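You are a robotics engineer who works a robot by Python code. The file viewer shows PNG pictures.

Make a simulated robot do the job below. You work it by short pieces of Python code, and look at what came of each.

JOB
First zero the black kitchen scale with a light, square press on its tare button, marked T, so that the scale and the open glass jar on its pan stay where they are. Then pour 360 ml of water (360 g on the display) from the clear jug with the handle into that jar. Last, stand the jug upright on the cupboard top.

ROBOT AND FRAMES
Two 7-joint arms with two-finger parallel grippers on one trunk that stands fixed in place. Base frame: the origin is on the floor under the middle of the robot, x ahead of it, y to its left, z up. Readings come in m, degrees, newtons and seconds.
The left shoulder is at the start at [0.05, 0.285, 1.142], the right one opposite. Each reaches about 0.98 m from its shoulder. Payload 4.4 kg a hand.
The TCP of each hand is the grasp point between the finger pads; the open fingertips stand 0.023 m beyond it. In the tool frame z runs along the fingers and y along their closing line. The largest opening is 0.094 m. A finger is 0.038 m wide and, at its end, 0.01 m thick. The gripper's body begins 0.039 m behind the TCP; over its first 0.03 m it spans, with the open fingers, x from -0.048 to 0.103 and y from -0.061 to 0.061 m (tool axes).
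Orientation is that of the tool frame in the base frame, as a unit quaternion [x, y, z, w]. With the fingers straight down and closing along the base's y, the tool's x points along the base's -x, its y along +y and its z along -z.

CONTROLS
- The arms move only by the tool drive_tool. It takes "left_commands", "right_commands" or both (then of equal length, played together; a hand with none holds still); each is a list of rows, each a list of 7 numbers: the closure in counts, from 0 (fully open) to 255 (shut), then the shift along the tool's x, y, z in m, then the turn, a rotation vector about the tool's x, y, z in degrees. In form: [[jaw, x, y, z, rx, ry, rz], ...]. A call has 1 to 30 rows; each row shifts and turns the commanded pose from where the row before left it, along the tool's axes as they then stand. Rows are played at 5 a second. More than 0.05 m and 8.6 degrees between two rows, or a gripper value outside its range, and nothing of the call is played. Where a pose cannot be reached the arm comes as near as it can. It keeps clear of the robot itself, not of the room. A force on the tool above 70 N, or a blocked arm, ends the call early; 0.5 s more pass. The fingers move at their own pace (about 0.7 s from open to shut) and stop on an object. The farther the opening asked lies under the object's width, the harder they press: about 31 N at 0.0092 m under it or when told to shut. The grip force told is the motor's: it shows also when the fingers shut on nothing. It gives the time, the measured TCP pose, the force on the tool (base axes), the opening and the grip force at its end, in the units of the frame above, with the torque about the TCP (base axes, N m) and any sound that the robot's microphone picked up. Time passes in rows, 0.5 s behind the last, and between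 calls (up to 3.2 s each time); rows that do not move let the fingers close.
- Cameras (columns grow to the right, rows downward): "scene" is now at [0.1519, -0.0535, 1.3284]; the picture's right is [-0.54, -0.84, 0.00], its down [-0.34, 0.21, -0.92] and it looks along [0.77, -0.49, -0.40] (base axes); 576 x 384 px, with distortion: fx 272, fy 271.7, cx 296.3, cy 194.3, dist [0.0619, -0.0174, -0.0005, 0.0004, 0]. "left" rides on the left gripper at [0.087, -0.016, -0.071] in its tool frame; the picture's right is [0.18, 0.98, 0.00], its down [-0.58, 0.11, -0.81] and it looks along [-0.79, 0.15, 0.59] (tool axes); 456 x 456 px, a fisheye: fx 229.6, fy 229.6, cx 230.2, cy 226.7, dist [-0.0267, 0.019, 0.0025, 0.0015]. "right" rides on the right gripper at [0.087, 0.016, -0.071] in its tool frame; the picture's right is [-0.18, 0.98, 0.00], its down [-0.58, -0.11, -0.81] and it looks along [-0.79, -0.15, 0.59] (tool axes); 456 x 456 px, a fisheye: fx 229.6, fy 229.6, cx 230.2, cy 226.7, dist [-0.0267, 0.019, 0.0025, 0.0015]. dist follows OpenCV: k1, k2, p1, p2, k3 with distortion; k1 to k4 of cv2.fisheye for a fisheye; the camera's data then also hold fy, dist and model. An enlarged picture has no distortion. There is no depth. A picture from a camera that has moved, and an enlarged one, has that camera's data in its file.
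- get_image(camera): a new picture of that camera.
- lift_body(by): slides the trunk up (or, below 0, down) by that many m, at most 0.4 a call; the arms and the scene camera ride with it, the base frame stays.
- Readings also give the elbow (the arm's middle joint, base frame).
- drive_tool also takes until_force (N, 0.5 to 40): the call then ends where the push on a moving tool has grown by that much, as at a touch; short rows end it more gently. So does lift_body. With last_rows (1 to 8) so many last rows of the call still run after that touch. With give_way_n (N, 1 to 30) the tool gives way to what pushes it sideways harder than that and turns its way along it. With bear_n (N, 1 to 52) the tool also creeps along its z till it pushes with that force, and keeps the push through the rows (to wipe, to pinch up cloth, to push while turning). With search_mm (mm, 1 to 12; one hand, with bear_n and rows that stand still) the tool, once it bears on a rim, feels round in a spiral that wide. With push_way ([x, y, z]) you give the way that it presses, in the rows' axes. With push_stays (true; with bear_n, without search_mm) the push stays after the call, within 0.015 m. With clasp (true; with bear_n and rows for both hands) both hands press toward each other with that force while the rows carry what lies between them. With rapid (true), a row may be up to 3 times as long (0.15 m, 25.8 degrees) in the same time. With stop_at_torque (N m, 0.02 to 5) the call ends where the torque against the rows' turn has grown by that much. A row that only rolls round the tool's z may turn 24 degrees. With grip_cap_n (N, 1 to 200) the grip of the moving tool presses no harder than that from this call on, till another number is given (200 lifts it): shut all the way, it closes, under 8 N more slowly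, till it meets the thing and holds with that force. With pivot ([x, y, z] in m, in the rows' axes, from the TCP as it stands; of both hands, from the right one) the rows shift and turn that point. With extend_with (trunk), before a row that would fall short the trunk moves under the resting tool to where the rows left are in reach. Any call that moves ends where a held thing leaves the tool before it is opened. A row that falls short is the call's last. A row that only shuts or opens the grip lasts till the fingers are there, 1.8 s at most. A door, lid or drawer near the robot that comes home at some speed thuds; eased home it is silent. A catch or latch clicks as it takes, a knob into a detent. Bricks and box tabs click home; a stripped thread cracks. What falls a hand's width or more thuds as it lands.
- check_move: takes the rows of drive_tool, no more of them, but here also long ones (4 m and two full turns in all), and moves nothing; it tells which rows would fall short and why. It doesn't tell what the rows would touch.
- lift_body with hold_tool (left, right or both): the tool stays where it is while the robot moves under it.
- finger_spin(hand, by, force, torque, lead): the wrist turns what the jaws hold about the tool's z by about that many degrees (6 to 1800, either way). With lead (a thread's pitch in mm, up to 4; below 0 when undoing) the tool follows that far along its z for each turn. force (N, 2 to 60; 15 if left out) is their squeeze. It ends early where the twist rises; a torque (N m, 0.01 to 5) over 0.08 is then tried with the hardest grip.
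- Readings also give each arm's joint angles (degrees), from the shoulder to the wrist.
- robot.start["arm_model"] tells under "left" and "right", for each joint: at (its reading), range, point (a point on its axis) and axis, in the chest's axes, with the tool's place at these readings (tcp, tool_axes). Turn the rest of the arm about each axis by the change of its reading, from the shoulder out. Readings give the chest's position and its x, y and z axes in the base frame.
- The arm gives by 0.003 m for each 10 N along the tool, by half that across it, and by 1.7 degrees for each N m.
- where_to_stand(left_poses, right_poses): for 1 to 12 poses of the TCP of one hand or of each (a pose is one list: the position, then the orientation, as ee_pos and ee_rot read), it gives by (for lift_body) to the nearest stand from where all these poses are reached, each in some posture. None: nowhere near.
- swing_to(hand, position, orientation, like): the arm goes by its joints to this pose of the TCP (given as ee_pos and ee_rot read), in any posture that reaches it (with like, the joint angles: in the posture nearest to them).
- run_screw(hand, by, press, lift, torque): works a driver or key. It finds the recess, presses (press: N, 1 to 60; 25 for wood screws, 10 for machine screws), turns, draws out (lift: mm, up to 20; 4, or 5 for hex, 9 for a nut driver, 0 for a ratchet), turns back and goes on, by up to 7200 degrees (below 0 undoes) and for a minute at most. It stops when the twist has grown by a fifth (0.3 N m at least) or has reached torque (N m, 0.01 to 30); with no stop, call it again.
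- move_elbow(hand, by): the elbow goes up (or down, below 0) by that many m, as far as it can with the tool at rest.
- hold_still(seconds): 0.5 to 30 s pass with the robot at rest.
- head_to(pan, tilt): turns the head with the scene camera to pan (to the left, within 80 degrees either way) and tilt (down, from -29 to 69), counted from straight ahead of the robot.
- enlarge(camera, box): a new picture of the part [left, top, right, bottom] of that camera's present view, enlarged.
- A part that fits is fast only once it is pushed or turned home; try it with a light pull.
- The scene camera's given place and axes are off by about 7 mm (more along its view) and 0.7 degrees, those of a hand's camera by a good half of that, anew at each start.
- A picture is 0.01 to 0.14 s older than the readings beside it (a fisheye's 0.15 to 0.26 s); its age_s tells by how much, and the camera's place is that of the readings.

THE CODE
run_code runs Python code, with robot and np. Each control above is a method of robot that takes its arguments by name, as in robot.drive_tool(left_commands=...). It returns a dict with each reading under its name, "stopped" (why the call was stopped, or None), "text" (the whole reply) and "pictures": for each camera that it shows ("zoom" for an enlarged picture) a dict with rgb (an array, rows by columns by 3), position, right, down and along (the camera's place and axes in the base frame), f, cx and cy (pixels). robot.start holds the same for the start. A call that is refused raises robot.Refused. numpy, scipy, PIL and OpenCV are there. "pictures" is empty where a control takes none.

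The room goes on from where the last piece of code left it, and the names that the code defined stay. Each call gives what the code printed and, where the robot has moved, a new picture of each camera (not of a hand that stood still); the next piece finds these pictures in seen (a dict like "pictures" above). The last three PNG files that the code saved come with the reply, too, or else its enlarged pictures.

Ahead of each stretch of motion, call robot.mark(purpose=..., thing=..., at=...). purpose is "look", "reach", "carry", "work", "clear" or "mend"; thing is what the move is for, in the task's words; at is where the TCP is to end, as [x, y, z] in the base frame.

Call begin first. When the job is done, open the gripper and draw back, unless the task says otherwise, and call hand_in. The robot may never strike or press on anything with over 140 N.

Request:
begin()

```text
The code runs in /workdir/runs/start0.
time_s: 0.0
left_ee_pos: [0.5867, -0.0533, 1.2202]
left_ee_rot: [-0.002, 1.0, 0.0, 0.0]
left_ft_force: [0.2, 0.5, 0.0]
left_moment: [-0.01, 0.03, 0.0]
left_grip_width: 0.094
left_gripper_force: 0.1
left_joint angles: [98.5, 2.9, -66.6, 74.1, 92.0, -115.2, 73.4]
left_elbow: [0.4649, 0.2874, 1.211]
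right_ee_pos: [0.341, -0.4341, 1.2449]
right_ee_rot: [-0.001, 1.0, 0.0, 0.0]
right_ft_force: [-0.3, -0.4, 0.2]
right_moment: [-0.01, -0.01, 0.01]
right_grip_width: 0.094
right_gripper_force: 0.1
right_joint angles: [7.9, 109.0, 26.4, 124.0, -53.8, 105.5, -137.7]
right_elbow: [0.048, -0.6805, 1.2885]
trunk travel left (down, up): [-0.221, 0.342]
chest position: [0.0002, -0.0008, 1.1415]
chest axes: [[1.0, 0.0, 0.0], [0.0, 1.0, 0.0], [0.0, 0.0, 1.0]]
head pan, tilt: [-32.3, 23.5]
at 0 s; pictures: scene, right, left
```

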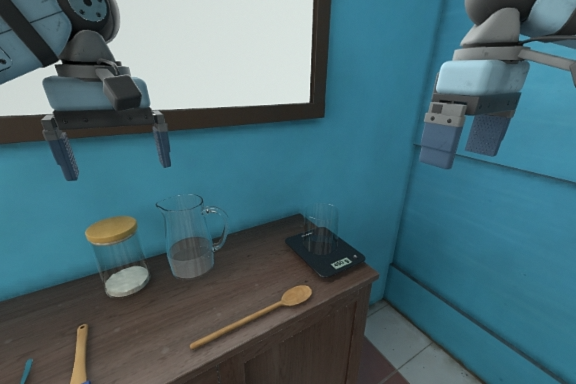

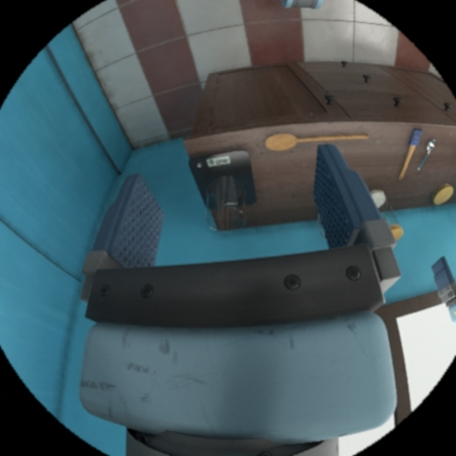

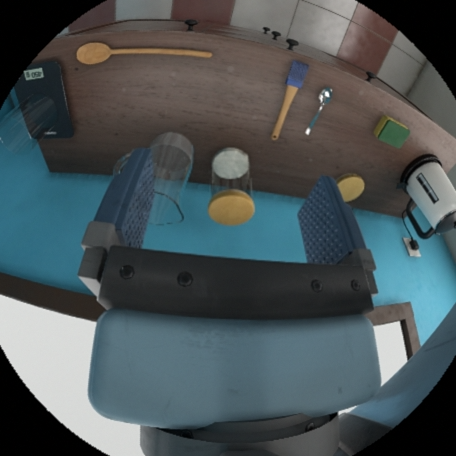

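```python
import json
print(robot.start.keys())
for k,v in robot.start['pictures'].items():
    print(k, {a:(b if a!='rgb' else b.shape) for a,b in v.items()})
print(robot.start['arm_model'])
z1=robot.enlarge(camera='scene', box=[270,190,380,290])
z2=robot.enlarge(camera='scene', box=[140,185,245,290])
z3=robot.enlarge(camera='right', box=[175,135,275,240])
for z in (z1,z2,z3):
    print(z['text'])
    print({a:(b if a!='rgb' else b.shape) for a,b in z['pictures']['zoom'].items()})
```

```text
dict_keys(['stopped', 'text', 'time_s', 'left_ee_pos', 'left_ee_rot', 'left_ft_force', 'left_moment', 'left_grip_width', 'left_gripper_force', 'left_joint angles', 'left_elbow', 'right_ee_pos', 'right_ee_rot', 'right_ft_force', 'right_moment', 'right_grip_width', 'right_gripper_force', 'right_joint angles', 'right_elbow', 'trunk travel left (down, up)', 'chest position', 'chest axes', 'head pan, tilt', 'pictures', 'arm_model'])
scene {'position': array([ 0.1519, -0.0535,  1.3284]), 'right': array([-0.535 , -0.8448,  0.    ]), 'down': array([-0.3373,  0.2136, -0.9168]), 'along': array([ 0.7746, -0.4905, -0.3993]), 'f': 272.0, 'cx': 296.3, 'cy': 194.3, 'fy': 271.7, 'dist': array([ 0.0619, -0.0174, -0.0005,  0.0004,  0.    ]), 'model': 'radial', 'age_s': 0.04, 'rgb': (384, 576, 3)}
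right {'position': array([ 0.2547, -0.4196,  1.3141]), 'right': array([ 0.183 ,  0.9831, -0.0013]), 'down': array([ 0.5813, -0.1072,  0.8066]), 'along': array([ 0.7928, -0.1483, -0.5911]), 'f': 229.6, 'cx': 230.2, 'cy': 226.7, 'fy': 229.6, 'dist': array([-0.0267,  0.019 ,  0.0025,  0.0015]), 'model': 'fisheye', 'age_s': 0.2, 'rgb': (456, 456, 3)}
left {'position': array([ 0.5001, -0.0689,  1.2918]), 'right': array([-0.1833,  0.983 ,  0.    ]), 'down': array([0.582 , 0.1084, 0.806 ]), 'along': array([ 0.7924,  0.1477, -0.5919]), 'f': 229.6, 'cx': 230.2, 'cy': 226.7, 'fy': 229.6, 'dist': array([-0.0267,  0.019 ,  0.0025,  0.0015]), 'model': 'fisheye', 'age_s': 0.245, 'rgb': (456, 456, 3)}
{'left': {'at': [98.47, 2.94, -66.59, 74.07, 92.04, -115.17, 73.4], 'range': [[-66.0, 170.0], [-23.0, 147.0], [-147.0, 147.0], [2.0, 144.0], [-164.0, 164.0], [-115.0, 115.0], [-172.0, 172.0]], 'point': [[0.05, 0.2094, 0.0], [0.05, 0.285, 0.0], [0.1745, 0.2915, 0.0185], [0.4646, 0.2882, 0.0697], [0.5169, 0.1833, 0.1248], [0.5876, -0.0526, 0.2403], [0.5875, -0.0526, 0.1853]], 'axis': [[0.0, -1.0, 0.0], [-0.1472, 0.0, 0.9891], [-0.9878, -0.0514, -0.147], [0.1553, -0.3968, -0.9047], [-0.2597, 0.8672, -0.4249], [-0.9581, -0.2866, 0.0006], [0.0007, -0.0002, 1.0]], 'slides': [False, False, False, False, False, False, False], 'tcp': [0.5875, -0.0526, 0.0783], 'tool_axes': [[-1.0, -0.001, 0.0007], [-0.001, 1.0, 0.0002], [-0.0007, 0.0002, -1.0]]}, 'right': {'at': [7.94, 108.95, 26.37, 124.01, -53.82, 105.51, -137.75], 'range': [[-66.0, 170.0], [-23.0, 147.0], [-147.0, 147.0], [2.0, 144.0], [-164.0, 164.0], [-115.0, 115.0], [-172.0, 172.0]], 'point': [[0.05, -0.2094, 0.0], [0.05, -0.285, 0.0], [0.0443, -0.4042, 0.0405], [0.0477, -0.6793, 0.1459], [0.1475, -0.6104, 0.1915], [0.3413, -0.434, 0.2643],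 [0.3413, -0.4339, 0.2093]], 'axis': [[0.0, -1.0, 0.0], [-0.9904, 0.0, -0.1381], [-0.0449, -0.9458, 0.3217], [-0.557, 0.291, 0.7779], [0.7125, 0.6486, 0.2676], [-0.6732, 0.7395, 0.0002], [0.0001, 0.0003, -1.0]], 'slides': [False, False, False, False, False, False, False], 'tcp': [0.3413, -0.4339, 0.1023], 'tool_axes': [[-1.0, -0.001, -0.0001], [-0.001, 1.0, 0.0003], [0.0001, 0.0003, -1.0]]}}
3.86 times; it has an f, cx and cy of its own
{'position': array([ 0.1519, -0.0535,  1.3284]), 'right': array([-0.535 , -0.8448,  0.    ]), 'down': array([-0.3373,  0.2136, -0.9168]), 'along': array([ 0.7746, -0.4905, -0.3993]), 'f': 1050.8, 'cx': 177.9, 'cy': 16.5, 'age_s': 0.04, 'rgb': (384, 576, 3)}
3.68 times; it has an f, cx and cy of its own
{'position': array([ 0.1519, -0.0535,  1.3284]), 'right': array([-0.535 , -0.8448,  0.    ]), 'down': array([-0.3373,  0.2136, -0.9168]), 'along': array([ 0.7746, -0.4905, -0.3993]), 'f': 1001.3, 'cx': 664.3, 'cy': 34.1, 'age_s': 0.04, 'rgb': (384, 576, 3)}
4.03 times; it has an f, cx and cy of its own
{'position': array([ 0.2547, -0.4196,  1.3141]), 'right': array([ 0.183 ,  0.9831, -0.0013]), 'down': array([ 0.5813, -0.1072,  0.8066]), 'along': array([ 0.7928, -0.1483, -0.5911]), 'f': 925.3, 'cx': 251.6, 'cy': 400.9, 'age_s': 0.2, 'rgb': (456, 456, 3)}
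at 0 s; pictures: 002_zoom.png, 003_zoom.png, 004_zoom.png
```

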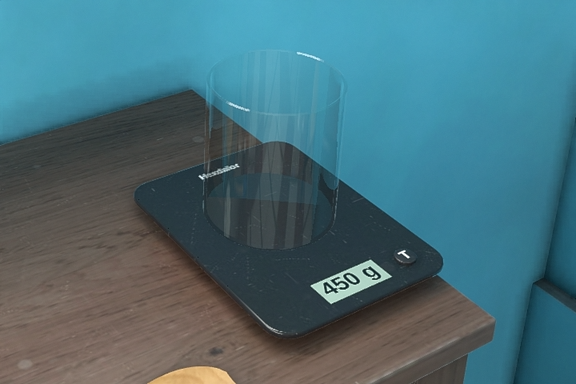

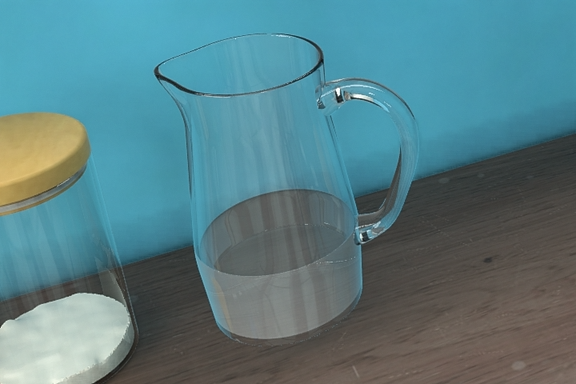

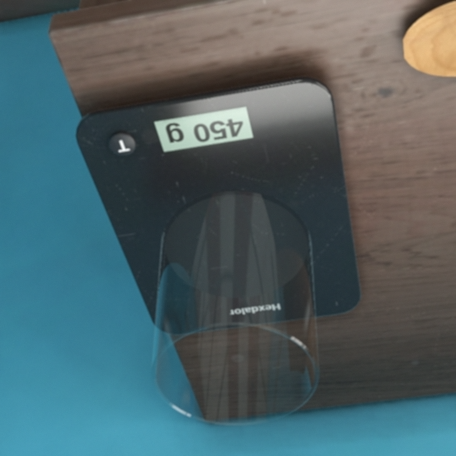

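```python
from PIL import Image
import cv2
from scipy.spatial.transform import Rotation as R
S0=robot.start['pictures']
Z={'s_scale':z1['pictures']['zoom'],'s_jug':z2['pictures']['zoom'],'r_scale':z3['pictures']['zoom']}
def zoom(cam,box,name=None):
    z=robot.enlarge(camera=cam,box=box)['pictures']['zoom']
    if name: Z[name]=z
    return z
zoom('left',[95,115,215,235],'l_jug')
zoom('left',[0,50,110,160],'l_scale')
zoom('scene',[60,170,400,384],'s_wide')
def ray(p,u,v):
    fx=p['f'];fy=p.get('fy',fx)
    K=np.array([[fx,0,p['cx']],[0,fy,p['cy']],[0,0,1.]])
    pt=np.array([[[u,v]]],float)
    if p.get('model')=='fisheye':
        x,y=cv2.fisheye.undistortPoints(pt,K,np.array(p['dist'],float))[0,0]
    elif p.get('model')=='radial':
        x,y=cv2.undistortPoints(pt,K,np.array(p['dist'],float))[0,0]
    else:
        x=(u-p['cx'])/fx;y=(v-p['cy'])/fy
    d=x*np.array(p['right'])+y*np.array(p['down'])+np.array(p['along'])
    return np.array(p['position'],float),d/np.linalg.norm(d)
def tri(*obs):
    A=np.zeros((3,3));b=np.zeros(3);rs=[]
    for p,u,v in obs:
        o,d=ray(p,u,v);M=np.eye(3)-np.outer(d,d);A+=M;b+=M@o;rs.append((o,M))
    x=np.linalg.solve(A,b)
    return x,[float(np.linalg.norm(M@(x-o))) for o,M in rs]
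def onz(p,u,v,z):
    o,d=ray(p,u,v);return o+d*(z-o[2])/d[2]
def proj(p,X):
    X=np.atleast_2d(X)-np.array(p['position'])
    c=np.stack([X@np.array(p['right']),X@np.array(p['down']),X@np.array(p['along'])],1)
    fx=p['f'];fy=p.get('fy',fx)
    K=np.array([[fx,0,p['cx']],[0,fy,p['cy']],[0,0,1.]])
    if p.get('model')=='fisheye':
        r=np.hypot(c[:,0],c[:,1]);th=np.arctan2(r,c[:,2]);k=p['dist']
        td=th*(1+k[0]*th**2+k[1]*th**4+k[2]*th**6+k[3]*th**8)
        return np.stack([fx*td*c[:,0]/r+p['cx'],fy*td*c[:,1]/r+p['cy']],1)
    d=np.array(p['dist'],float) if p.get('model')=='radial' else np.zeros(5)
    return cv2.projectPoints(c.reshape(-1,1,3),np.zeros(3),np.zeros(3),K,d)[0].reshape(-1,2)
np.set_printoptions(precision=4,suppress=True)
print('T',tri((Z['s_scale'],404,255),(Z['r_scale'],123,145)))
```

```text
T (array([ 0.6315, -0.5742,  0.8194]), [0.006741894157082787, 0.006741894157082726])
at 0 s; pictures: 005_zoom.png, 006_zoom.png, 007_zoom.png
```

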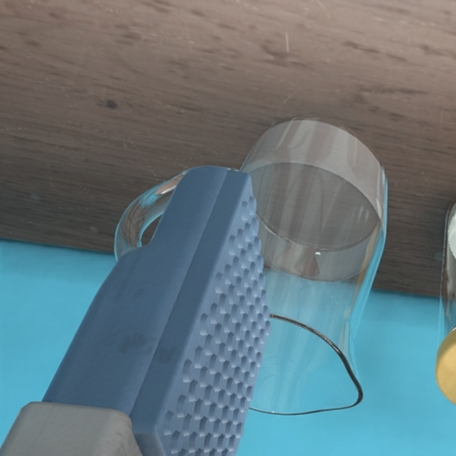

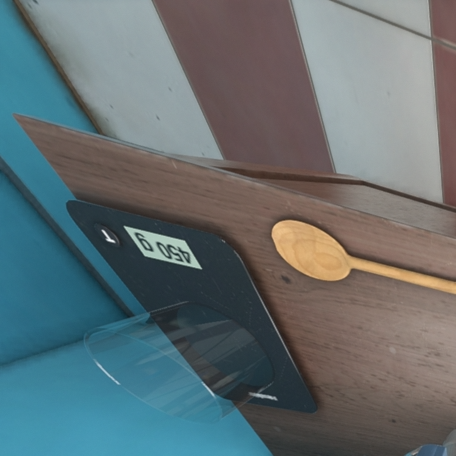

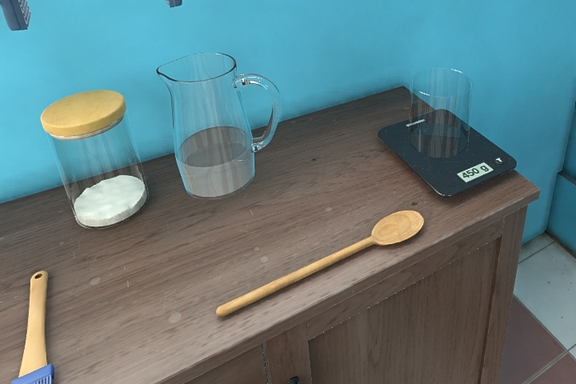

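```python
s,r,l=Z['s_scale'],Z['r_scale'],Z['l_scale']
pts={'T':[(404,255),(123,145),(107,237)],
'dFL':[(310,285),(253,137),(202,270)],
'dFR':[(370,260),(162,152),(142,254)],
'dNR':[(391,276),(154,121),(124,226)],
'dNL':[(331,304),(247,107),(187,240)],
'corner':[(494,320),(49,30),(14,115)],
'logo':[(219,171),(255,309),(263,396)]}
for k,(a,b,c) in pts.items():
    print(k,tri((s,*a),(r,*b),(l,*c)), tri((r,*b),(l,*c)))
print('spout',tri((Z['s_jug'],156,70),(Z['l_jug'],360,402)))
print('spoon tip',tri((Z['s_wide'],218,313),(S0['left'],213,55),(S0['right'],368,137)))
print('spoon bowl',tri((Z['s_wide'],424,218),(Z['l_scale'],272,231),(Z['r_scale'],403,47)))
```

```text
T (array([ 0.6245, -0.5697,  0.8258]), [0.008165952856154016, 0.00603855156132222, 0.002748156572924317]) (array([ 0.6233, -0.5747,  0.8195]), [2.9312594546464364e-05, 2.9312594546360054e-05])
dFL (array([ 0.6367, -0.4857,  0.8227]), [0.00870010529406197, 0.006460618770418175, 0.003016981072999496]) (array([ 0.6357, -0.4902,  0.8154]), [3.431686694011571e-05, 3.431686694024898e-05])
dFR (array([ 0.635 , -0.5455,  0.824 ]), [0.009070817204980356, 0.006222374063751695, 0.004034358169692784]) (array([ 0.6335, -0.5508,  0.8178]), [0.001100664453359337, 0.001100664453359559])
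dNR (array([ 0.6121, -0.5451,  0.8227]), [0.008759542444391357, 0.006304965613093711, 0.0036871039286107193]) (array([ 0.611 , -0.5504,  0.8153]), [0.0006923694520399032, 0.0006923694520396899])
dNL (array([ 0.612 , -0.4847,  0.8218]), [0.008355495779571362, 0.005714756850589936, 0.004777204482254253]) (array([ 0.6112, -0.489 ,  0.814 ]), [0.0017601104927923614, 0.0017601104927923508])
corner (array([ 0.5515, -0.5955,  0.8019]), [0.008697453508910097, 0.006562068615670665, 0.0032596754246417316]) (array([ 0.5497, -0.6016,  0.7943]), [0.0004895386129573421, 0.0004895386129574613])
logo (array([ 0.798 , -0.5135,  0.8259]), [0.010537093826332552, 0.007032720965880796, 0.004653412999952449]) (array([ 0.7991, -0.5186,  0.8167]), [0.0005590517400921905, 0.000559051740092142])
spout (array([ 0.8236, -0.0909,  1.0478]), [0.002309827926508814, 0.002309827926508797])
spoon tip (array([ 0.5972, -0.0868,  0.8071]), [0.009246192244948364, 0.0033086452390981382, 0.007367080028917789])
spoon bowl (array([ 0.5885, -0.3841,  0.8159]), [0.007958830066109012, 0.00693307569662247, 0.00587971766910122])
at 0 s; pictures: none, as the robot has not moved
```

```python
from scipy.optimize import least_squares
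def up(p,box,k,name):
    im=Image.fromarray(p['rgb']).crop(box); im=im.resize((im.width*k,im.height*k),Image.BICUBIC); im.save(name)
zoom('left',[255,50,425,220],'l_items')
zoom('right',[350,110,456,250],'r_items')
zoom('scene',[0,284,150,384],'s_items')
```

```text
at 0 s; pictures: 008_zoom.png, 009_zoom.png, 010_zoom.png
```

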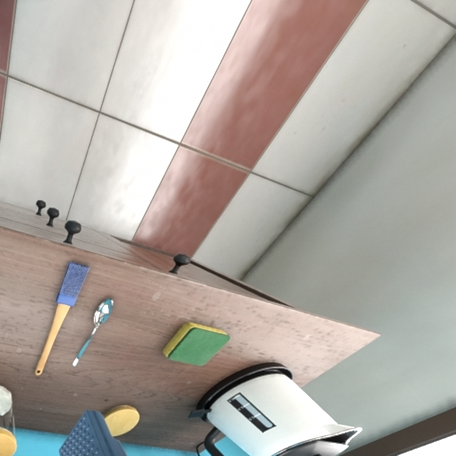

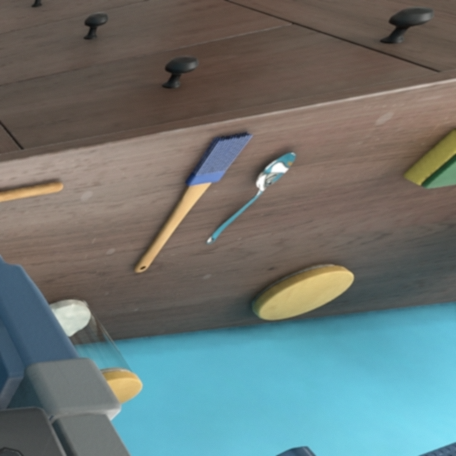

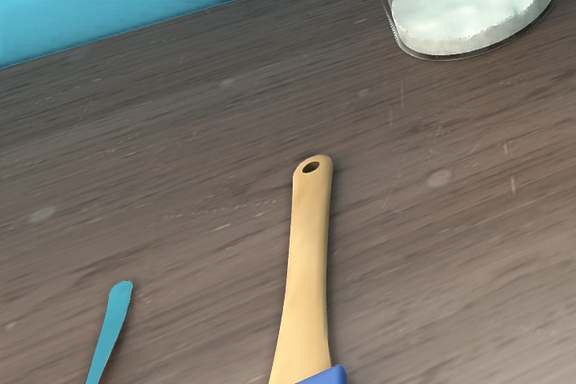

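```python
obs=[]
for k,(a,b,c) in pts.items(): obs.append([('scene',s,*a),('right',r,*b),('left',l,*c)])
obs.append([('scene',Z['s_jug'],156,70),('left',Z['l_jug'],360,402)])
obs.append([('scene',Z['s_wide'],218,313),('left',S0['left'],213,55),('right',Z['r_items'],63,186)])
obs.append([('scene',Z['s_items'],311,167),('left',Z['l_items'],39,372),('right',Z['r_items'],142,268)])
obs.append([('scene',Z['s_items'],124,281),('left',Z['l_items'],74,366),('right',Z['r_items'],208,243)])
obs.append([('scene',s,190,89),('right',r,205,420)])
names=list(pts)+['spout','spoontip','hole','teaspoon','farcorner']
def corr(p,c):
    # c: 6-vector in camera frame (shift, rotvec)
    M=np.stack([p['right'],p['down'],p['along']],1)
    q=dict(p); M2=M@R.from_rotvec(c[3:]).as_matrix()
    q['position']=np.array(p['position'])+M@c[:3]
    q['right'],q['down'],q['along']=M2.T
    return q
cams=['scene','right','left']
sig={'scene':np.array([.004,.004,.007,.007,.007,.007]),'right':np.array([.0025,.0025,.004,.004,.004,.004]),'left':np.array([.0025,.0025,.004,.004,.004,.004])}
def bundle(obs):
    X0=[tri(*[o[1:] for o in ob])[0] for ob in obs]
    def res(v):
        C={c:v[6*i:6*i+6] for i,c in enumerate(cams)};X=v[18:].reshape(-1,3);out=[]
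        for ob,x in zip(obs,X):
            for c,p,u,w in ob:
                out+=list((proj(corr(p,C[c]),x)[0]-[u,w])/1.5)
        for c in cams: out+=list(C[c]/sig[c])
        return np.array(out)
    so=least_squares(res,np.r_[np.zeros(18),np.ravel(X0)],loss='soft_l1')
    return {c:so.x[6*i:6*i+6] for i,c in enumerate(cams)},so.x[18:].reshape(-1,3),so.fun
C,X,f=bundle(obs)
print(C)
for n,x in zip(names,X): print(n,x)
print(np.round(f,1))
```

```text
{'scene': array([ 0.0007,  0.0016,  0.0015, -0.0116,  0.0078, -0.0138]), 'right': array([ 0.0001,  0.    , -0.    , -0.0017, -0.0001,  0.0039]), 'left': array([ 0.0001,  0.0006, -0.0005, -0.0004,  0.0016, -0.0023])}
T [ 0.6242 -0.5744  0.8198]
dFL [ 0.6365 -0.4899  0.8165]
dFR [ 0.6348 -0.5505  0.8183]
dNR [ 0.612  -0.55    0.8167]
dNL [ 0.6121 -0.4892  0.8162]
corner [ 0.5507 -0.6008  0.7958]
logo [ 0.8004 -0.5188  0.8182]
spout [ 0.8789 -0.0963  1.0072]
spoontip [ 0.5941 -0.0882  0.8039]
hole [0.7685 0.0947 0.8041]
teaspoon [0.7406 0.1746 0.7986]
farcorner [ 0.9697 -0.5993  0.8005]
[-0.1 -0.4 -0.2 -0.   0.4 -0.5 -0.3  0.  -0.2  0.1  0.  -0.3  1.  -1.
  0.3 -0.8  0.3  0.5  0.   0.2  0.   0.  -0.1  0.1 -0.9 -0.1 -0.2 -0.8
 -1.   0.7  0.3  0.4  0.1  0.5  0.1 -0.1 -0.2  0.2 -0.   0.1 -0.4  0.2
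  0.2 -0.1  0.2  0.  -0.5 -0.  -0.6 -0.3 -0.1 -0.1  0.1  0.1  0.1  0.
  0.   0.3  0.1  0.1  0.4 -0.1  0.   0.7  0.2  0.4  0.1  0.4  0.2  0.4
  0.2 -1.7  1.1 -2.   0.   0.  -0.  -0.4 -0.   1.   0.   0.2 -0.1 -0.1
  0.4 -0.6]
at 0 s; pictures: none, as the robot has not moved
```

```python
from PIL import ImageDraw
def grid(p,box,k,name,step=20,marks=None,gain=1.0):
    a=np.clip(p['rgb'].astype(float)*gain,0,255).astype(np.uint8)
    im=Image.fromarray(a).crop(box); im=im.resize((im.width*k,im.height*k),Image.BICUBIC)
    d=ImageDraw.Draw(im)
    for u in range((box[0]//step+1)*step,box[2],step):
        x=(u+.5-box[0])*k; d.line([x,0,x,8],fill='yellow'); d.text((x+2,8),str(u),fill='yellow')
        for v in range((box[1]//step+1)*step,box[3],step):
            y=(v+.5-box[1])*k; d.point([x,y],fill='yellow');d.point([x+1,y],fill='yellow');d.point([x,y+1],fill='yellow')
    for v in range((box[1]//step+1)*step,box[3],step):
        y=(v+.5-box[1])*k; d.line([0,y,8,y],fill='yellow'); d.text((10,y-4),str(v),fill='yellow')
    if marks is not None:
        for u,v in marks:
            x=(u+.5-box[0])*k;y=(v+.5-box[1])*k; d.ellipse([x-1,y-1,x+1,y+1],fill='red')
    im.save(name)
grid(Z['s_jug'],(140,10,440,360),3,'a.png')
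grid(Z['l_jug'],(100,100,410,430),3,'b.png')
```

```text
at 0 s; pictures: a.png, b.png
```

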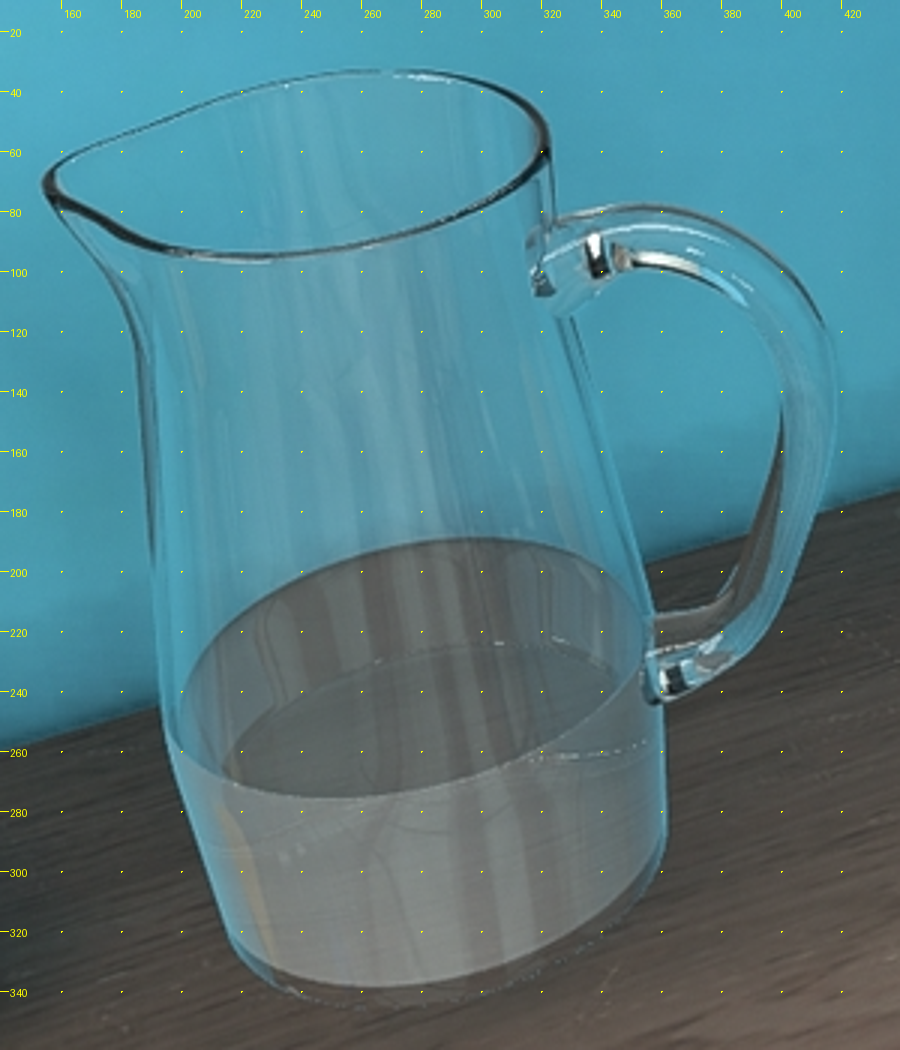

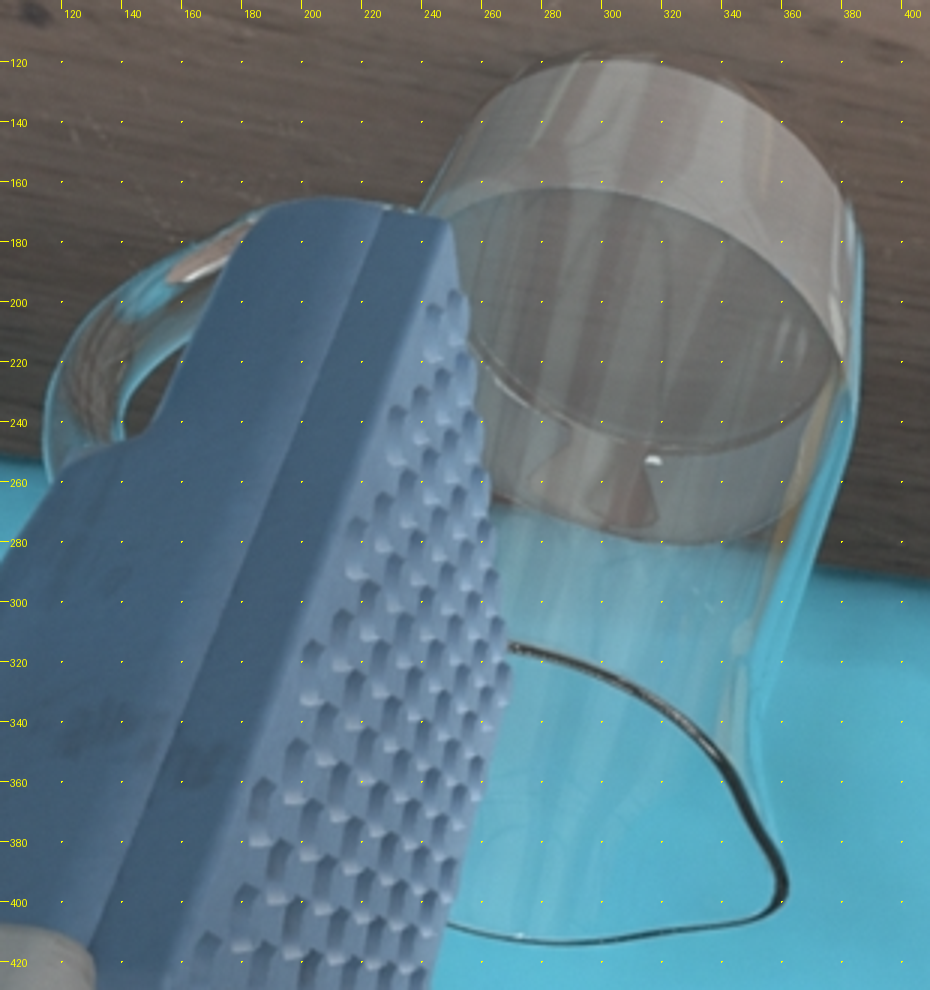

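```python
sj=corr(Z['s_jug'],C['scene']);lj=corr(Z['l_jug'],C['left'])
ss=corr(Z['s_scale'],C['scene']);ls=corr(Z['l_scale'],C['left']);rs=corr(Z['r_scale'],C['right'])
def fitcirc(obs,x0,fixz=None):
    def res(v):
        z=v[2] if fixz is None else fixz
        out=[np.linalg.norm(onz(p,u,w,z)[:2]-v[:2])-v[3] for p,P in obs for u,w in P]
        return np.array(out+[1e-6*(v[2]-x0[2])])
    so=least_squares(res,x0);return so.x,np.round(so.fun*1000,1)
print('water top',fitcirc([(sj,[(197,255),(205,233),(240,202),(295,188.5),(340,200),(355,222),(340,248),(300,269),(255,275),(215,270)]),(lj,[(252,172),(295,162),(340,175),(370,202),(381,232),(365,268),(325,281),(280,272)])],[.85,-.17,.85,.06]))
print('water bot',fitcirc([(sj,[(220,322),(240,335),(272,338),(310,331),(345,311),(360,289)]),(lj,[(262,136),(280,123),(305,119),(340,128),(370,153),(380,175),(365,238),(320,248),(280,236)])],[.85,-.17,.81,.06]))
print('rim',fitcirc([(sj,[(225,95),(265,91),(300,78),(321,58),(310,42),(280,34),(245,35)]),(lj,[(271,315),(300,324),(325,339),(250,409),(280,414)])],[.85,-.17,1.0,.05]))
print('base',fitcirc([(sj,[(232,339),(270,345),(310,337),(350,311)]),(lj,[(270,126),(305,116),(345,128)])],[.85,-.17,.797,.06],.797))
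grid(Z['s_scale'],(125,35,455,345),3,'a.png')
grid(Z['r_scale'],(65,70,375,435),3,'b.png',gain=1.3)
grid(Z['l_scale'],(55,185,330,430),3,'c.png',gain=1.3)
```

```text
water top (array([ 0.8484, -0.1538,  0.8685,  0.0562]), array([ 2.4, -1.7,  1.4,  2. , -1.7,  0.4,  1.6,  1. , -1.3,  1.1, -0.9,
       -0.9, -0.3, -0.3, -0.5, -0.9, -1.4, -0.1,  0. ]))
water bot (array([ 0.8605, -0.1577,  0.8059,  0.0606]), array([-1.4,  0.8,  1.2,  1.7, -0.5, -4.1, -2.5,  0.6,  2.2,  2.6,  0.3,
       -3.3, -1.5,  0.7,  3.1, -0. ]))
rim (array([ 0.8486, -0.1526,  1.0118,  0.0498]), array([-0.3,  1.2,  0.2, -0.1, -1.3,  0.2,  1.3,  0.2, -0.2, -0.8,  0.4,
       -0.9,  0. ]))
base (array([ 0.8581, -0.1555,  0.797 ,  0.0565]), array([ 0.3, -0.6, -0.8, -1.6,  1.1,  1.6,  0. ,  0. ]))
at 0 s; pictures: a.png, b.png, c.png
```

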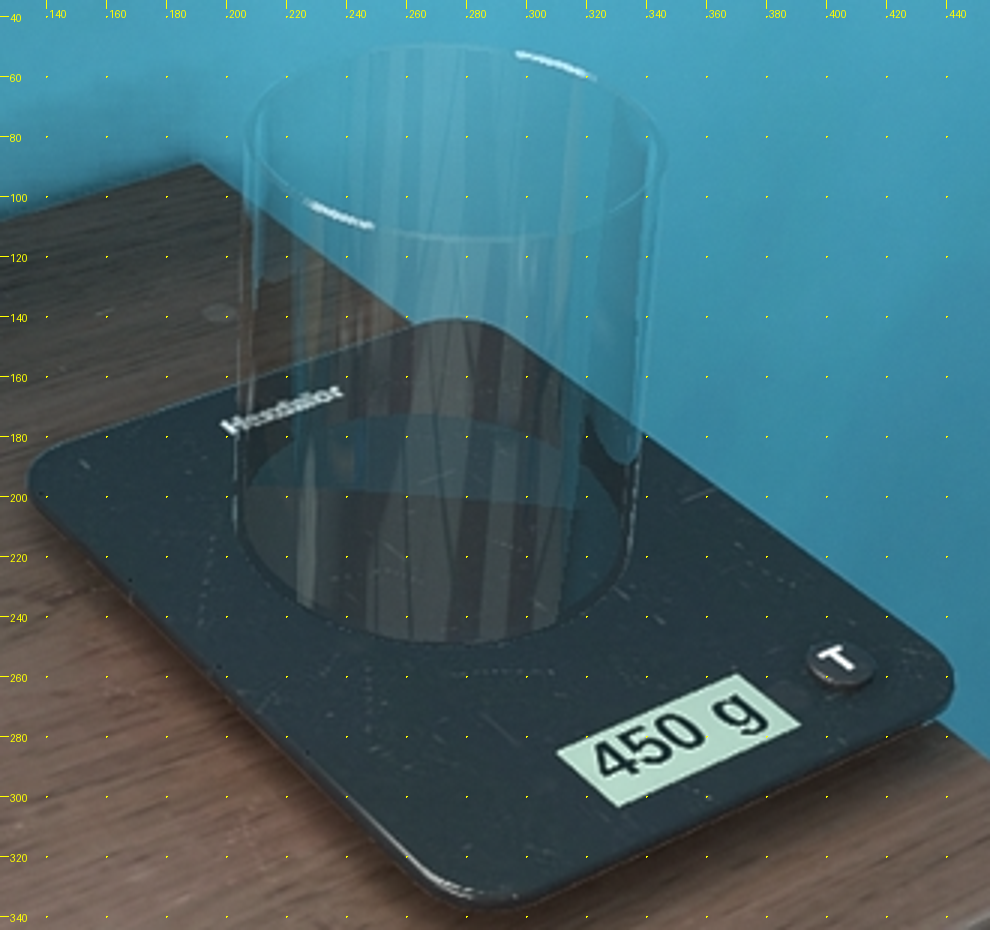

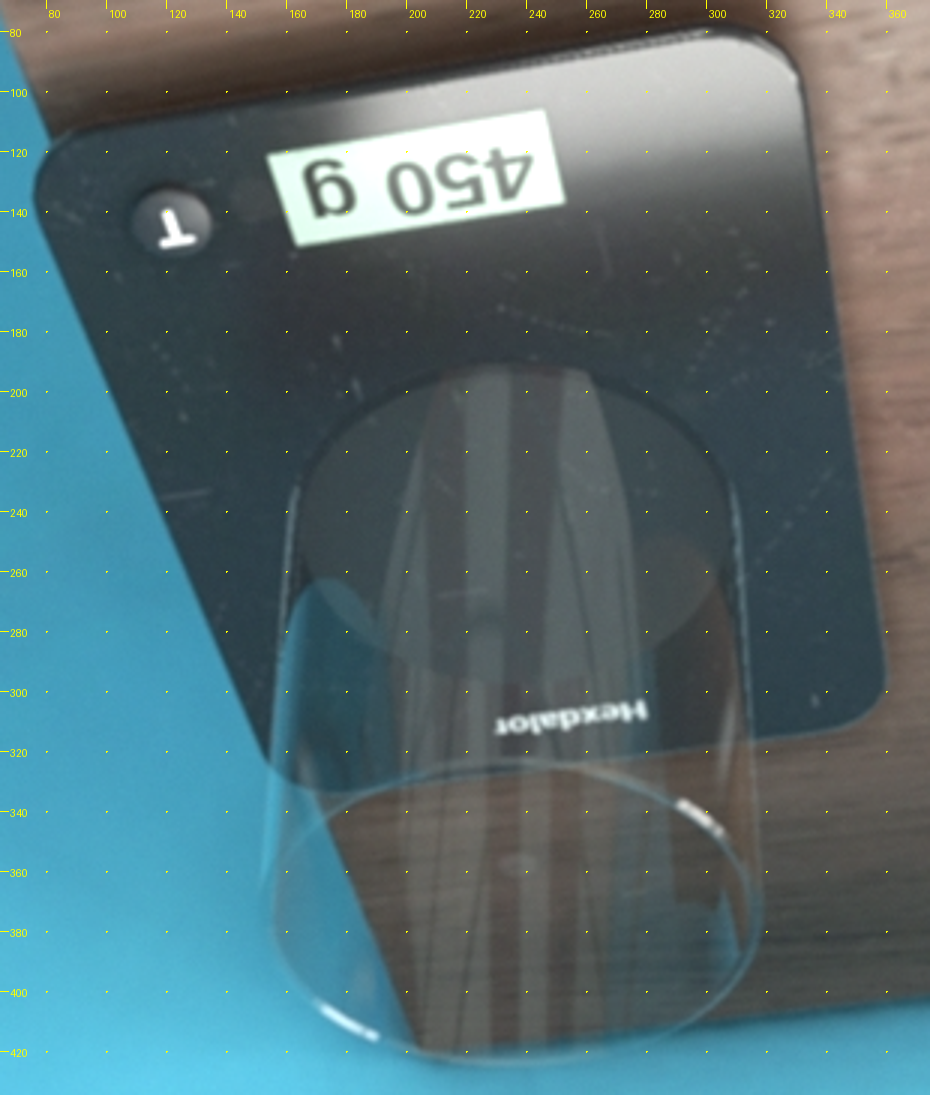

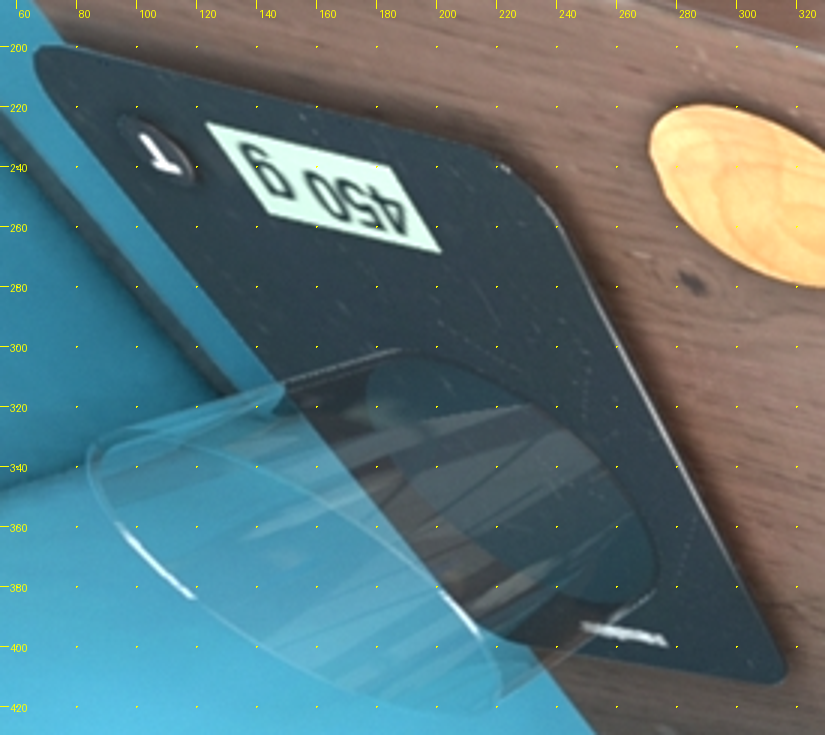

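```python
print('jar rim',fitcirc([(ss,[(208,80),(237,106),(280,114),(325,107),(345,86),(309,55),(270,49),(230,57)]),(rs,[(155,375),(180,410),(230,423),(290,410),(317,372),(298,342),(240,323),(185,336)]),(ls,[(84,340),(106,372),(160,410),(210,423),(208,389),(160,350),(100,328)])],[.73,-.52,.93,.05]))
print('jar base',fitcirc([(ss,[(205,215),(230,241),(275,250),(315,241),(333,219)]),(rs,[(164,230),(190,200),(235,189),(280,200),(308,235)]),(ls,[(195,301),(235,321),(262,348),(274,372)])],[.73,-.52,.817,.05],.817))
for P in [(133,195),(280,141),(442,262),(288,337)]: print('scale corner',onz(ss,*P,.817))
print('spout', onz(sj,154,71,1.010), onz(lj,362,396,1.010))
# handle: intersect with vertical plane through jug axis, for candidates of azimuth
jc=np.array([.852,-.154])
def onplane(p,u,v,c,az):
    o,d=ray(p,u,v);h=np.array([np.cos(az),np.sin(az),0]);n=np.array([-h[1],h[0],0]);c3=np.r_[c,0]
    x=o+d*((c3-o)@n)/(d@n);return np.array([(x-c3)@h,x[2]])
for az in (-100,-105,-110,-115,-120,-125):
    print(az,'scene outer',[onplane(sj,*q,jc,np.radians(az)) for q in [(355,77),(400,100),(418,140),(412,180),(395,218),(362,243)]])
    print('    left outer',[onplane(lj,*q,jc,np.radians(az)) for q in [(114,245),(118,220),(135,197),(160,181),(185,170)]])
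    print('    spout',onplane(sj,154,71,jc,np.radians(az)),onplane(lj,362,396,jc,np.radians(az)))
```

```text
jar rim (array([ 0.7265, -0.518 ,  0.9431,  0.0537]), array([-0.1,  0. ,  0. , -0.1, -0. ,  1.7,  2.5, -0.8, -0.4,  0.1, -0.8,
       -1.7, -0.7, -0.5,  0.7, -1.3, -0.2, -1.6,  0. ,  0.5,  1. ,  1.3,
        0.4,  0. ]))
jar base (array([ 0.7291, -0.521 ,  0.817 ,  0.0534]), array([ 0.8,  0.7, -0.7, -0.8,  0. , -0.3, -0.3,  0. ,  0.9,  1.5,  2. ,
       -0.7, -2.4, -0.8,  0. ]))
scale corner [ 0.8091 -0.4358  0.817 ]
scale corner [ 0.8155 -0.599   0.817 ]
scale corner [ 0.604  -0.5961  0.817 ]
scale corner [ 0.5992 -0.4402  0.817 ]
spout [ 0.8715 -0.0943  1.01  ] [ 0.8684 -0.0951  1.01  ]
-100 scene outer [array([0.0703, 0.986 ]), array([0.1011, 0.9608]), array([0.1117, 0.9231]), array([0.104 , 0.8879]), array([0.0876, 0.8555]), array([0.0599, 0.8384])]
    left outer [array([0.1151, 0.936 ]), array([0.1201, 0.9119]), array([0.1175, 0.8848]), array([0.1079, 0.8606]), array([0.096 , 0.8404])]
    spout [-0.0611  1.0139] [-0.0603  1.0145]
-105 scene outer [array([0.0702, 0.989 ]), array([0.1006, 0.9653]), array([0.1109, 0.9286]), array([0.1033, 0.8934]), array([0.0873, 0.8606]), array([0.0599, 0.842 ])]
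    left outer [array([0.1118, 0.9456]), array([0.1166, 0.9226]), array([0.1141, 0.896 ]), array([0.105 , 0.8716]), array([0.0937, 0.8506])]
    spout [-0.062   1.0115] [-0.0611  1.0104]
-110 scene outer [array([0.0706, 0.9919]), array([0.1007, 0.9698]), array([0.111 , 0.9341]), array([0.1035, 0.899 ]), array([0.0876, 0.8657]), array([0.0603, 0.8456])]
    left outer [array([0.1095, 0.9547]), array([0.114 , 0.9328]), array([0.1117, 0.9067]), array([0.103, 0.882]), array([0.0922, 0.8604])]
    spout [-0.0634  1.0091] [-0.0623  1.0062]
-115 scene outer [array([0.0715, 0.995 ]), array([0.1017, 0.9744]), array([0.1119, 0.9397]), array([0.1044, 0.9046]), array([0.0886, 0.8708]), array([0.0612, 0.8493])]
    left outer [array([0.1081, 0.9636]), array([0.1125, 0.9426]), array([0.1102, 0.917 ]), array([0.1018, 0.8921]), array([0.0914, 0.87  ])]
    spout [-0.0653  1.0064] [-0.0642  1.0017]
-120 scene outer [array([0.0731, 0.9981]), array([0.1035, 0.9791]), array([0.1137, 0.9453]), array([0.1062, 0.9104]), array([0.0903, 0.8761]), array([0.0626, 0.8532])]
    left outer [array([0.1076, 0.9723]), array([0.1118, 0.9522]), array([0.1096, 0.9271]), array([0.1015, 0.9021]), array([0.0913, 0.8794])]
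    spout [-0.068   1.0036] [-0.0667  0.997 ]
-125 scene outer [array([0.0753, 1.0014]), array([0.1062, 0.984 ]), array([0.1165, 0.9512]), array([0.1089, 0.9164]), array([0.0927, 0.8817]), array([0.0646, 0.8572])]
    left outer [array([0.1079, 0.9809]), array([0.1119, 0.9617]), array([0.1098, 0.9371]), array([0.1019, 0.9121]), array([0.0919, 0.889 ])]
    spout [-0.0714  1.0006] [-0.0699  0.9918]
at 0 s; pictures: none, as the robot has not moved
```

```python
zoom('scene',[390,0,576,180],'s_rh')
zoom('scene',[0,0,200,190],'s_lh')
sc=corr(S0['scene'],C['scene'])
print('floor corner',onz(sc,384,300,0),onz(sc,500,383,0))
rr=corr(S0['right'],C['right'])
print(onz(rr,133,149,0),onz(rr,73,25,0))
print('back edge',onz(sc,0,302,.797),onz(sc,298,213,.797))
```

```text
floor corner [ 0.9611 -1.255   0.    ] [ 0.3449 -1.3225  0.    ]
[ 0.9678 -1.2585  0.    ] [ 0.0063 -1.2529  0.    ]
back edge [0.9685 0.2619 0.797 ] [ 0.9798 -0.5985  0.797 ]
at 0 s; pictures: 011_zoom.png, 012_zoom.png
```

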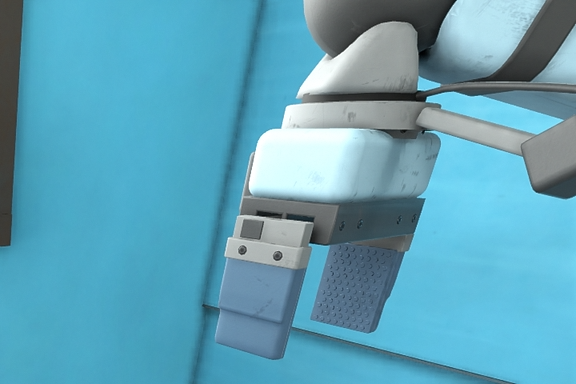

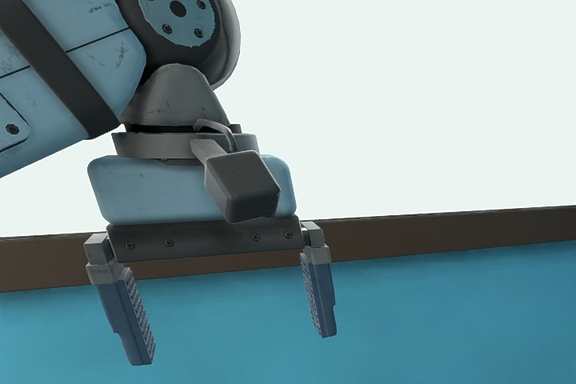

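```python
rh=corr(Z['s_rh'],C['scene']);tcp=np.array(robot.start['right_ee_pos'])
def ony(p,u,v,y):
    o,d=ray(p,u,v);return o+d*(y-o[1])/d[1]
for n,q,dy in [('tipL',(215,343),.057),('tipR',(278,360),.057),('padtopL',(225,257),.061),('padtopR',(298,269),.061),('railBR',(329,244),.058),('railTR',(338,204),.058),('railTL',(243,197),.058),('bodyL',(250,185),.055),('bodyTL',(262,131),.055),('bodyR',(360,160),.055),('plateT',(250,153),.03),('plateB',(243,195),.03),('flangeL',(286,108),.0),('flangeL2',(298,92),0),('wristL',(304,10),0),('fartipL',(311,321),-.047),('fartipR',(372,333),-.047),('farpadtopR',(396,250),-.047)]:
    x=ony(rh,*q,tcp[1]+dy)-tcp;print(n,np.array([-x[0],x[1],-x[2]]))
az=np.radians(-107)
jc=np.array([.851,-.154])
print('outer',np.array([onplane(sj,*q,jc,az) for q in [(326,83),(340,79),(355,77),(380,84),(400,100),(413,117),(418,140),(417,160),(412,180),(404,200),(395,218),(380,235),(362,243)]]))
print('inner',np.array([onplane(sj,*q,jc,az) for q in [(328,112),(345,101),(360,99),(380,107),(395,125),(400,145),(396,168),(388,193),(378,209),(358,214)]]))
print('body handle side',np.array([onplane(sj,*q,jc,az) for q in [(323,58),(324,80),(330,113),(345,170),(357,213),(361,250),(362,288)]]))
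print('body spout side',np.array([onplane(sj,*q,jc,az) for q in [(154,71),(165,87),(178,106),(184,125),(187,170),(191,220),(195,258),(215,320)]]))
```

```text
tipL [-0.0164  0.057   0.0248]
tipR [0.023  0.057  0.0238]
padtopL [-0.0186  0.061  -0.0261]
padtopR [ 0.0235  0.061  -0.0263]
railBR [ 0.0338  0.058  -0.04  ]
railTR [ 0.033   0.058  -0.0586]
railTL [-0.017   0.058  -0.0582]
bodyL [-0.0163  0.055  -0.0644]
bodyTL [-0.0158  0.055  -0.0909]
bodyR [ 0.0361  0.055  -0.0782]
plateT [-0.0362  0.03   -0.0802]
plateB [-0.0352  0.03   -0.0573]
flangeL [-0.0384  0.     -0.1047]
flangeL2 [-0.0333  0.     -0.1128]
wristL [-0.0405  0.     -0.1536]
fartipL [-0.015  -0.047   0.0248]
fartipR [ 0.0235 -0.047   0.0234]
farpadtopR [ 0.0223 -0.047  -0.0281]
outer [[0.0493 0.9882]
 [0.0594 0.9902]
 [0.07   0.9906]
 [0.0871 0.9828]
 [0.1003 0.9676]
 [0.1085 0.9519]
 [0.1105 0.9314]
 [0.1083 0.9137]
 [0.103  0.8963]
 [0.0954 0.8789]
 [0.087  0.8633]
 [0.0741 0.8492]
 [0.0598 0.8441]]
inner [[0.0479 0.9641]
 [0.0609 0.9717]
 [0.0716 0.9721]
 [0.0853 0.9635]
 [0.0947 0.9468]
 [0.0968 0.9289]
 [0.092  0.9089]
 [0.0839 0.8872]
 [0.075  0.8738]
 [0.0596 0.8716]]
body handle side [[0.0496 1.0085]
 [0.0482 0.9908]
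 [0.0492 0.9631]
 [0.0544 0.9128]
 [0.059  0.8727]
 [0.0583 0.8376]
 [0.0553 0.8006]]
body spout side [[-0.0625  1.011 ]
 [-0.0577  0.9979]
 [-0.052   0.982 ]
 [-0.0506  0.9663]
 [-0.0548  0.9292]
 [-0.0592  0.8861]
 [-0.062   0.8519]
 [-0.0573  0.7914]]
at 0 s; pictures: none, as the robot has not moved
```

```python
from scipy.spatial.transform import Slerp
def Rtool(az,tilt):
    a=np.radians(az);t=np.radians(tilt)
    h=np.array([np.cos(a),np.sin(a),0]);u=np.array([0,0,1.])
    z=h*np.cos(t)-u*np.sin(t);x=h*np.sin(t)+u*np.cos(t)
    return R.from_matrix(np.stack([x,np.cross(z,x),z],1))
def mkrows(p0,R0,poses,jaws):
    rows=[];p=np.array(p0,float);Q=R0
    if np.isscalar(jaws): jaws=[jaws]*len(poses)
    for (p1,Q1),j in zip(poses,jaws):
        rows.append([float(j)]+list(map(float,Q.inv().apply(np.array(p1)-p)))+list(map(float,(Q.inv()*Q1).as_rotvec(degrees=True))))
        p=np.array(p1);Q=Q1
    return rows
def ease(n): 
    t=np.arange(1,n+1)/n; return 3*t**2-2*t**3
def line(p0,R0,p1,R1,n,e=True):
    s=ease(n) if e else np.arange(1,n+1)/n
    sl=Slerp([0,1],R.concatenate([R0,R1]))
    return [(np.array(p0)+(np.array(p1)-np.array(p0))*k,sl(min(k,1))) for k in s]
def show(o):
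    print(o['stopped'],{k:o[k] for k in o if k.startswith('right') or k in('time_s','chest position','sound')})
p0=np.array(robot.start['right_ee_pos']);R0=R.from_quat(robot.start['right_ee_rot'])
Rd=Rtool(180,90)
hd=np.array([np.cos(az),np.sin(az),0])
G=np.r_[jc,0]+hd*0.082+[0,0,0.970]
print(G)
seq=[((.618,-.574,.88),Rd),((.618,-.574,.843),Rd),((.60,-.56,.98),Rd),(G+hd*.08+[0,0,.05],Rtool(73,30)),(G,Rtool(73,10)),(G+[0,0,.1],Rtool(73,10)),((.66,-.74,1.1),Rtool(73,10)),((.70,-.59,1.11),Rtool(73,95))]
print(robot.check_move(right_commands=mkrows(p0,R0,seq,0))['text'])
AM=robot.start['arm_model']['right']
def fk(q,chest=np.array([0,0,1.1415])):
    Rm=np.eye(3);t=np.zeros(3);P=[]
    for a,pt,ax,qi in zip(AM['at'],AM['point'],AM['axis'],q):
        pt=np.array(pt);P.append(Rm@pt+t+chest)
        Ri=R.from_rotvec(np.array(ax)/np.linalg.norm(ax)*np.radians(qi-a)).as_matrix()
        t=t+Rm@(pt-Ri@pt);Rm=Rm@Ri
    return Rm@np.array(AM['tcp'])+t+chest,R.from_matrix(Rm@np.array(AM['tool_axes']).T),np.array(P)
lo,hi=np.array(AM['range']).T
def ik(p,Q,q0):
    def res(q):
        a,b,_=fk(q);return np.r_[(a-p)*1000,(b.inv()*Q).as_rotvec()*300,(q-q0)*.02,(q-(lo+hi)/2)*.002]
    so=least_squares(res,np.clip(q0,lo+.1,hi-.1),bounds=(lo,hi));return so.x,np.linalg.norm(so.fun[:6])
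q=np.array(AM['at']);pp,QQ=p0,R0
for p1,Q1 in seq:
    for a,b in line(pp,QQ,p1,Q1,10,False): q,e=ik(a,b,q)
    pp,QQ=np.array(p1),Q1;print(np.round(q),round(e,2),fk(q)[2][3],fk(q)[2][5])
```

```text
[ 0.827  -0.2324  0.97  ]
right hand would fall short: row 4, 5, 6, 7, 8 (row 4: joint 1, 2 at its end (1 is at the shoulder); short by 0.06 m and 22.0 degrees; another posture of the arm reaches the last pose; with extend_with the robot looks for a place from which the rows are in reach)
[ -61.  126.   28.   82.  -64.   57. -169.] 0.0 [ 0.2793 -0.62    1.2508] [ 0.618 -0.574  1.042]
[ -64.  128.   26.   81.  -62.   52. -170.] 0.0 [ 0.2967 -0.6104  1.2414] [ 0.618 -0.574  1.005]
[ -44.  126.   20.   89.  -61.   64. -168.] 0.0 [ 0.2415 -0.619   1.3105] [ 0.6   -0.56   1.142]
[ -66.  147.   33.   65.   21.   52. -102.] 17.73 [ 0.384  -0.5045  1.2719] [ 0.7445 -0.4441  1.1082]
[ -66.  147.   31.   77.   52.   47. -127.] 88.08 [ 0.3839 -0.505   1.2714] [ 0.7021 -0.3996  1.0523]
[ -66.  147.   39.   70.   41.   49. -114.] 44.43 [ 0.3844 -0.5031  1.2734] [ 0.7363 -0.3929  1.1173]
[ -66.  130.   -0.   33.   53.  108. -112.] 29.5 [ 0.3038 -0.6075  1.2326] [ 0.5883 -0.8726  1.1367]
[-47. 147.  10.  61. -36.  74. -80.] 0.0 [ 0.3215 -0.5107  1.3698] [ 0.7041 -0.5766  1.2714]
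at 0 s; pictures: scene
```

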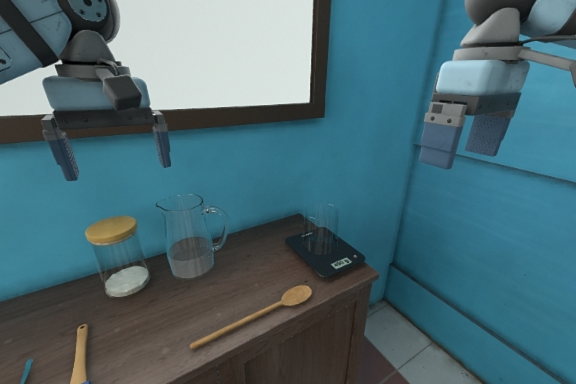

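```python
rng=np.random.default_rng(0)
def sols(p,Q,n=40):
    out=[]
    for i in range(n):
        q,e=ik(np.array(p),Q,rng.uniform(lo,hi))
        if e<.5: out.append(q)
    return sorted(out,key=lambda q:-np.min(np.minimum(q-lo,hi-q)))
for i in (1,4,6,7):
    print(i,seq[i][0])
    for q in sols(*seq[i])[:9]: print('  ',np.round(q),fk(q)[2][3])
```

```text
1 (0.618, -0.574, 0.843)
   [ 80.  65. -95.  81.  88. -75.  16.] [ 0.2399 -0.6585  1.1062]
   [ 72.  65. -83.  81.  84. -79.  15.] [ 0.2344 -0.6583  1.0832]
   [ 51.  61. -52.  81.  72. -89.  13.] [ 0.2242 -0.6461  1.0149]
   [104.  -3. 130.  81.  66.  55. 115.] [ 0.4614 -0.2807  1.2283]
   [ 98.  -7. 122.  81.  75.  61. 112.] [ 0.4662 -0.2538  1.1918]
   [  38.   53.  -28.   81.   59. -100.    8.] [ 0.2238 -0.6152  0.9478]
   [ 94.  -9. 115.  81. -98. -67. -69.] [ 0.4673 -0.2369  1.16  ]
   [  36.   50.  -21.   81.   54. -103.    6.] [ 0.2262 -0.6006  0.9267]
   [ 66. -11.  75.  81. 115.  95. 115.] [ 0.4316 -0.2206  0.9771]
4 [ 0.827  -0.2324  0.97  ]
   [ 68.  31. -63.  53. -36.  56. -84.] [ 0.3935 -0.4881  1.009 ]
   [ 67.  31. -61.  53. -38.  56. -83.] [ 0.3929 -0.486   1.0043]
   [ 63.  29. -51.  53. -48.  59. -79.] [ 0.39   -0.4728  0.9805]
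   [ 66.  30. -59.  53. -40.  57. -82.] [ 0.392  -0.4828  0.9978]
   [ 64.  29. -54.  53. -45.  58. -80.] [ 0.3908 -0.4774  0.988 ]
   [ 59.  25. -39.  53. -60.  64. -76.] [ 0.3878 -0.452   0.9551]
   [  83.   33.  -99.   53.    1.   52. -100.] [ 0.4086 -0.4992  1.0938]
   [ 58.  24. -35.  53. 117. -65. 105.] [ 0.3876 -0.4446  0.9483]
   [  84.   33. -101.   53.    3.   52. -101.] [ 0.4094 -0.4987  1.0976]
6 (0.66, -0.74, 1.1)
7 (0.7, -0.59, 1.11)
   [ 119.   50. -124.   61.  107.  -91.  112.] [ 0.3041 -0.5947  1.269 ]
   [ 116.   51. -119.   61.  -77.   93.  -67.] [ 0.3046 -0.5993  1.2563]
   [ 114.   -3.  115.   61.   53.   81. -123.] [ 0.4366 -0.2806  1.3067]
   [ 97.  -6.  83.  61. -97. -97.  51.] [ 0.466  -0.263   1.1983]
   [105.  53. -97.  61. -89. 101. -66.] [ 0.3099 -0.6087  1.2082]
   [  94.   -5.   76.   61.  -91. -101.   50.] [ 0.4687 -0.2672  1.1753]
   [ 105.   53.  -96.   61.   90. -101.  114.] [ 0.3102 -0.6087  1.207 ]
   [104.  53. -95.  61. -91. 102. -66.] [ 0.3108 -0.609   1.2033]
   [ 100.   53.  -88.   61.   86. -104.  114.] [ 0.3135 -0.6091  1.1899]
at 0 s; pictures: none, as the robot has not moved
```

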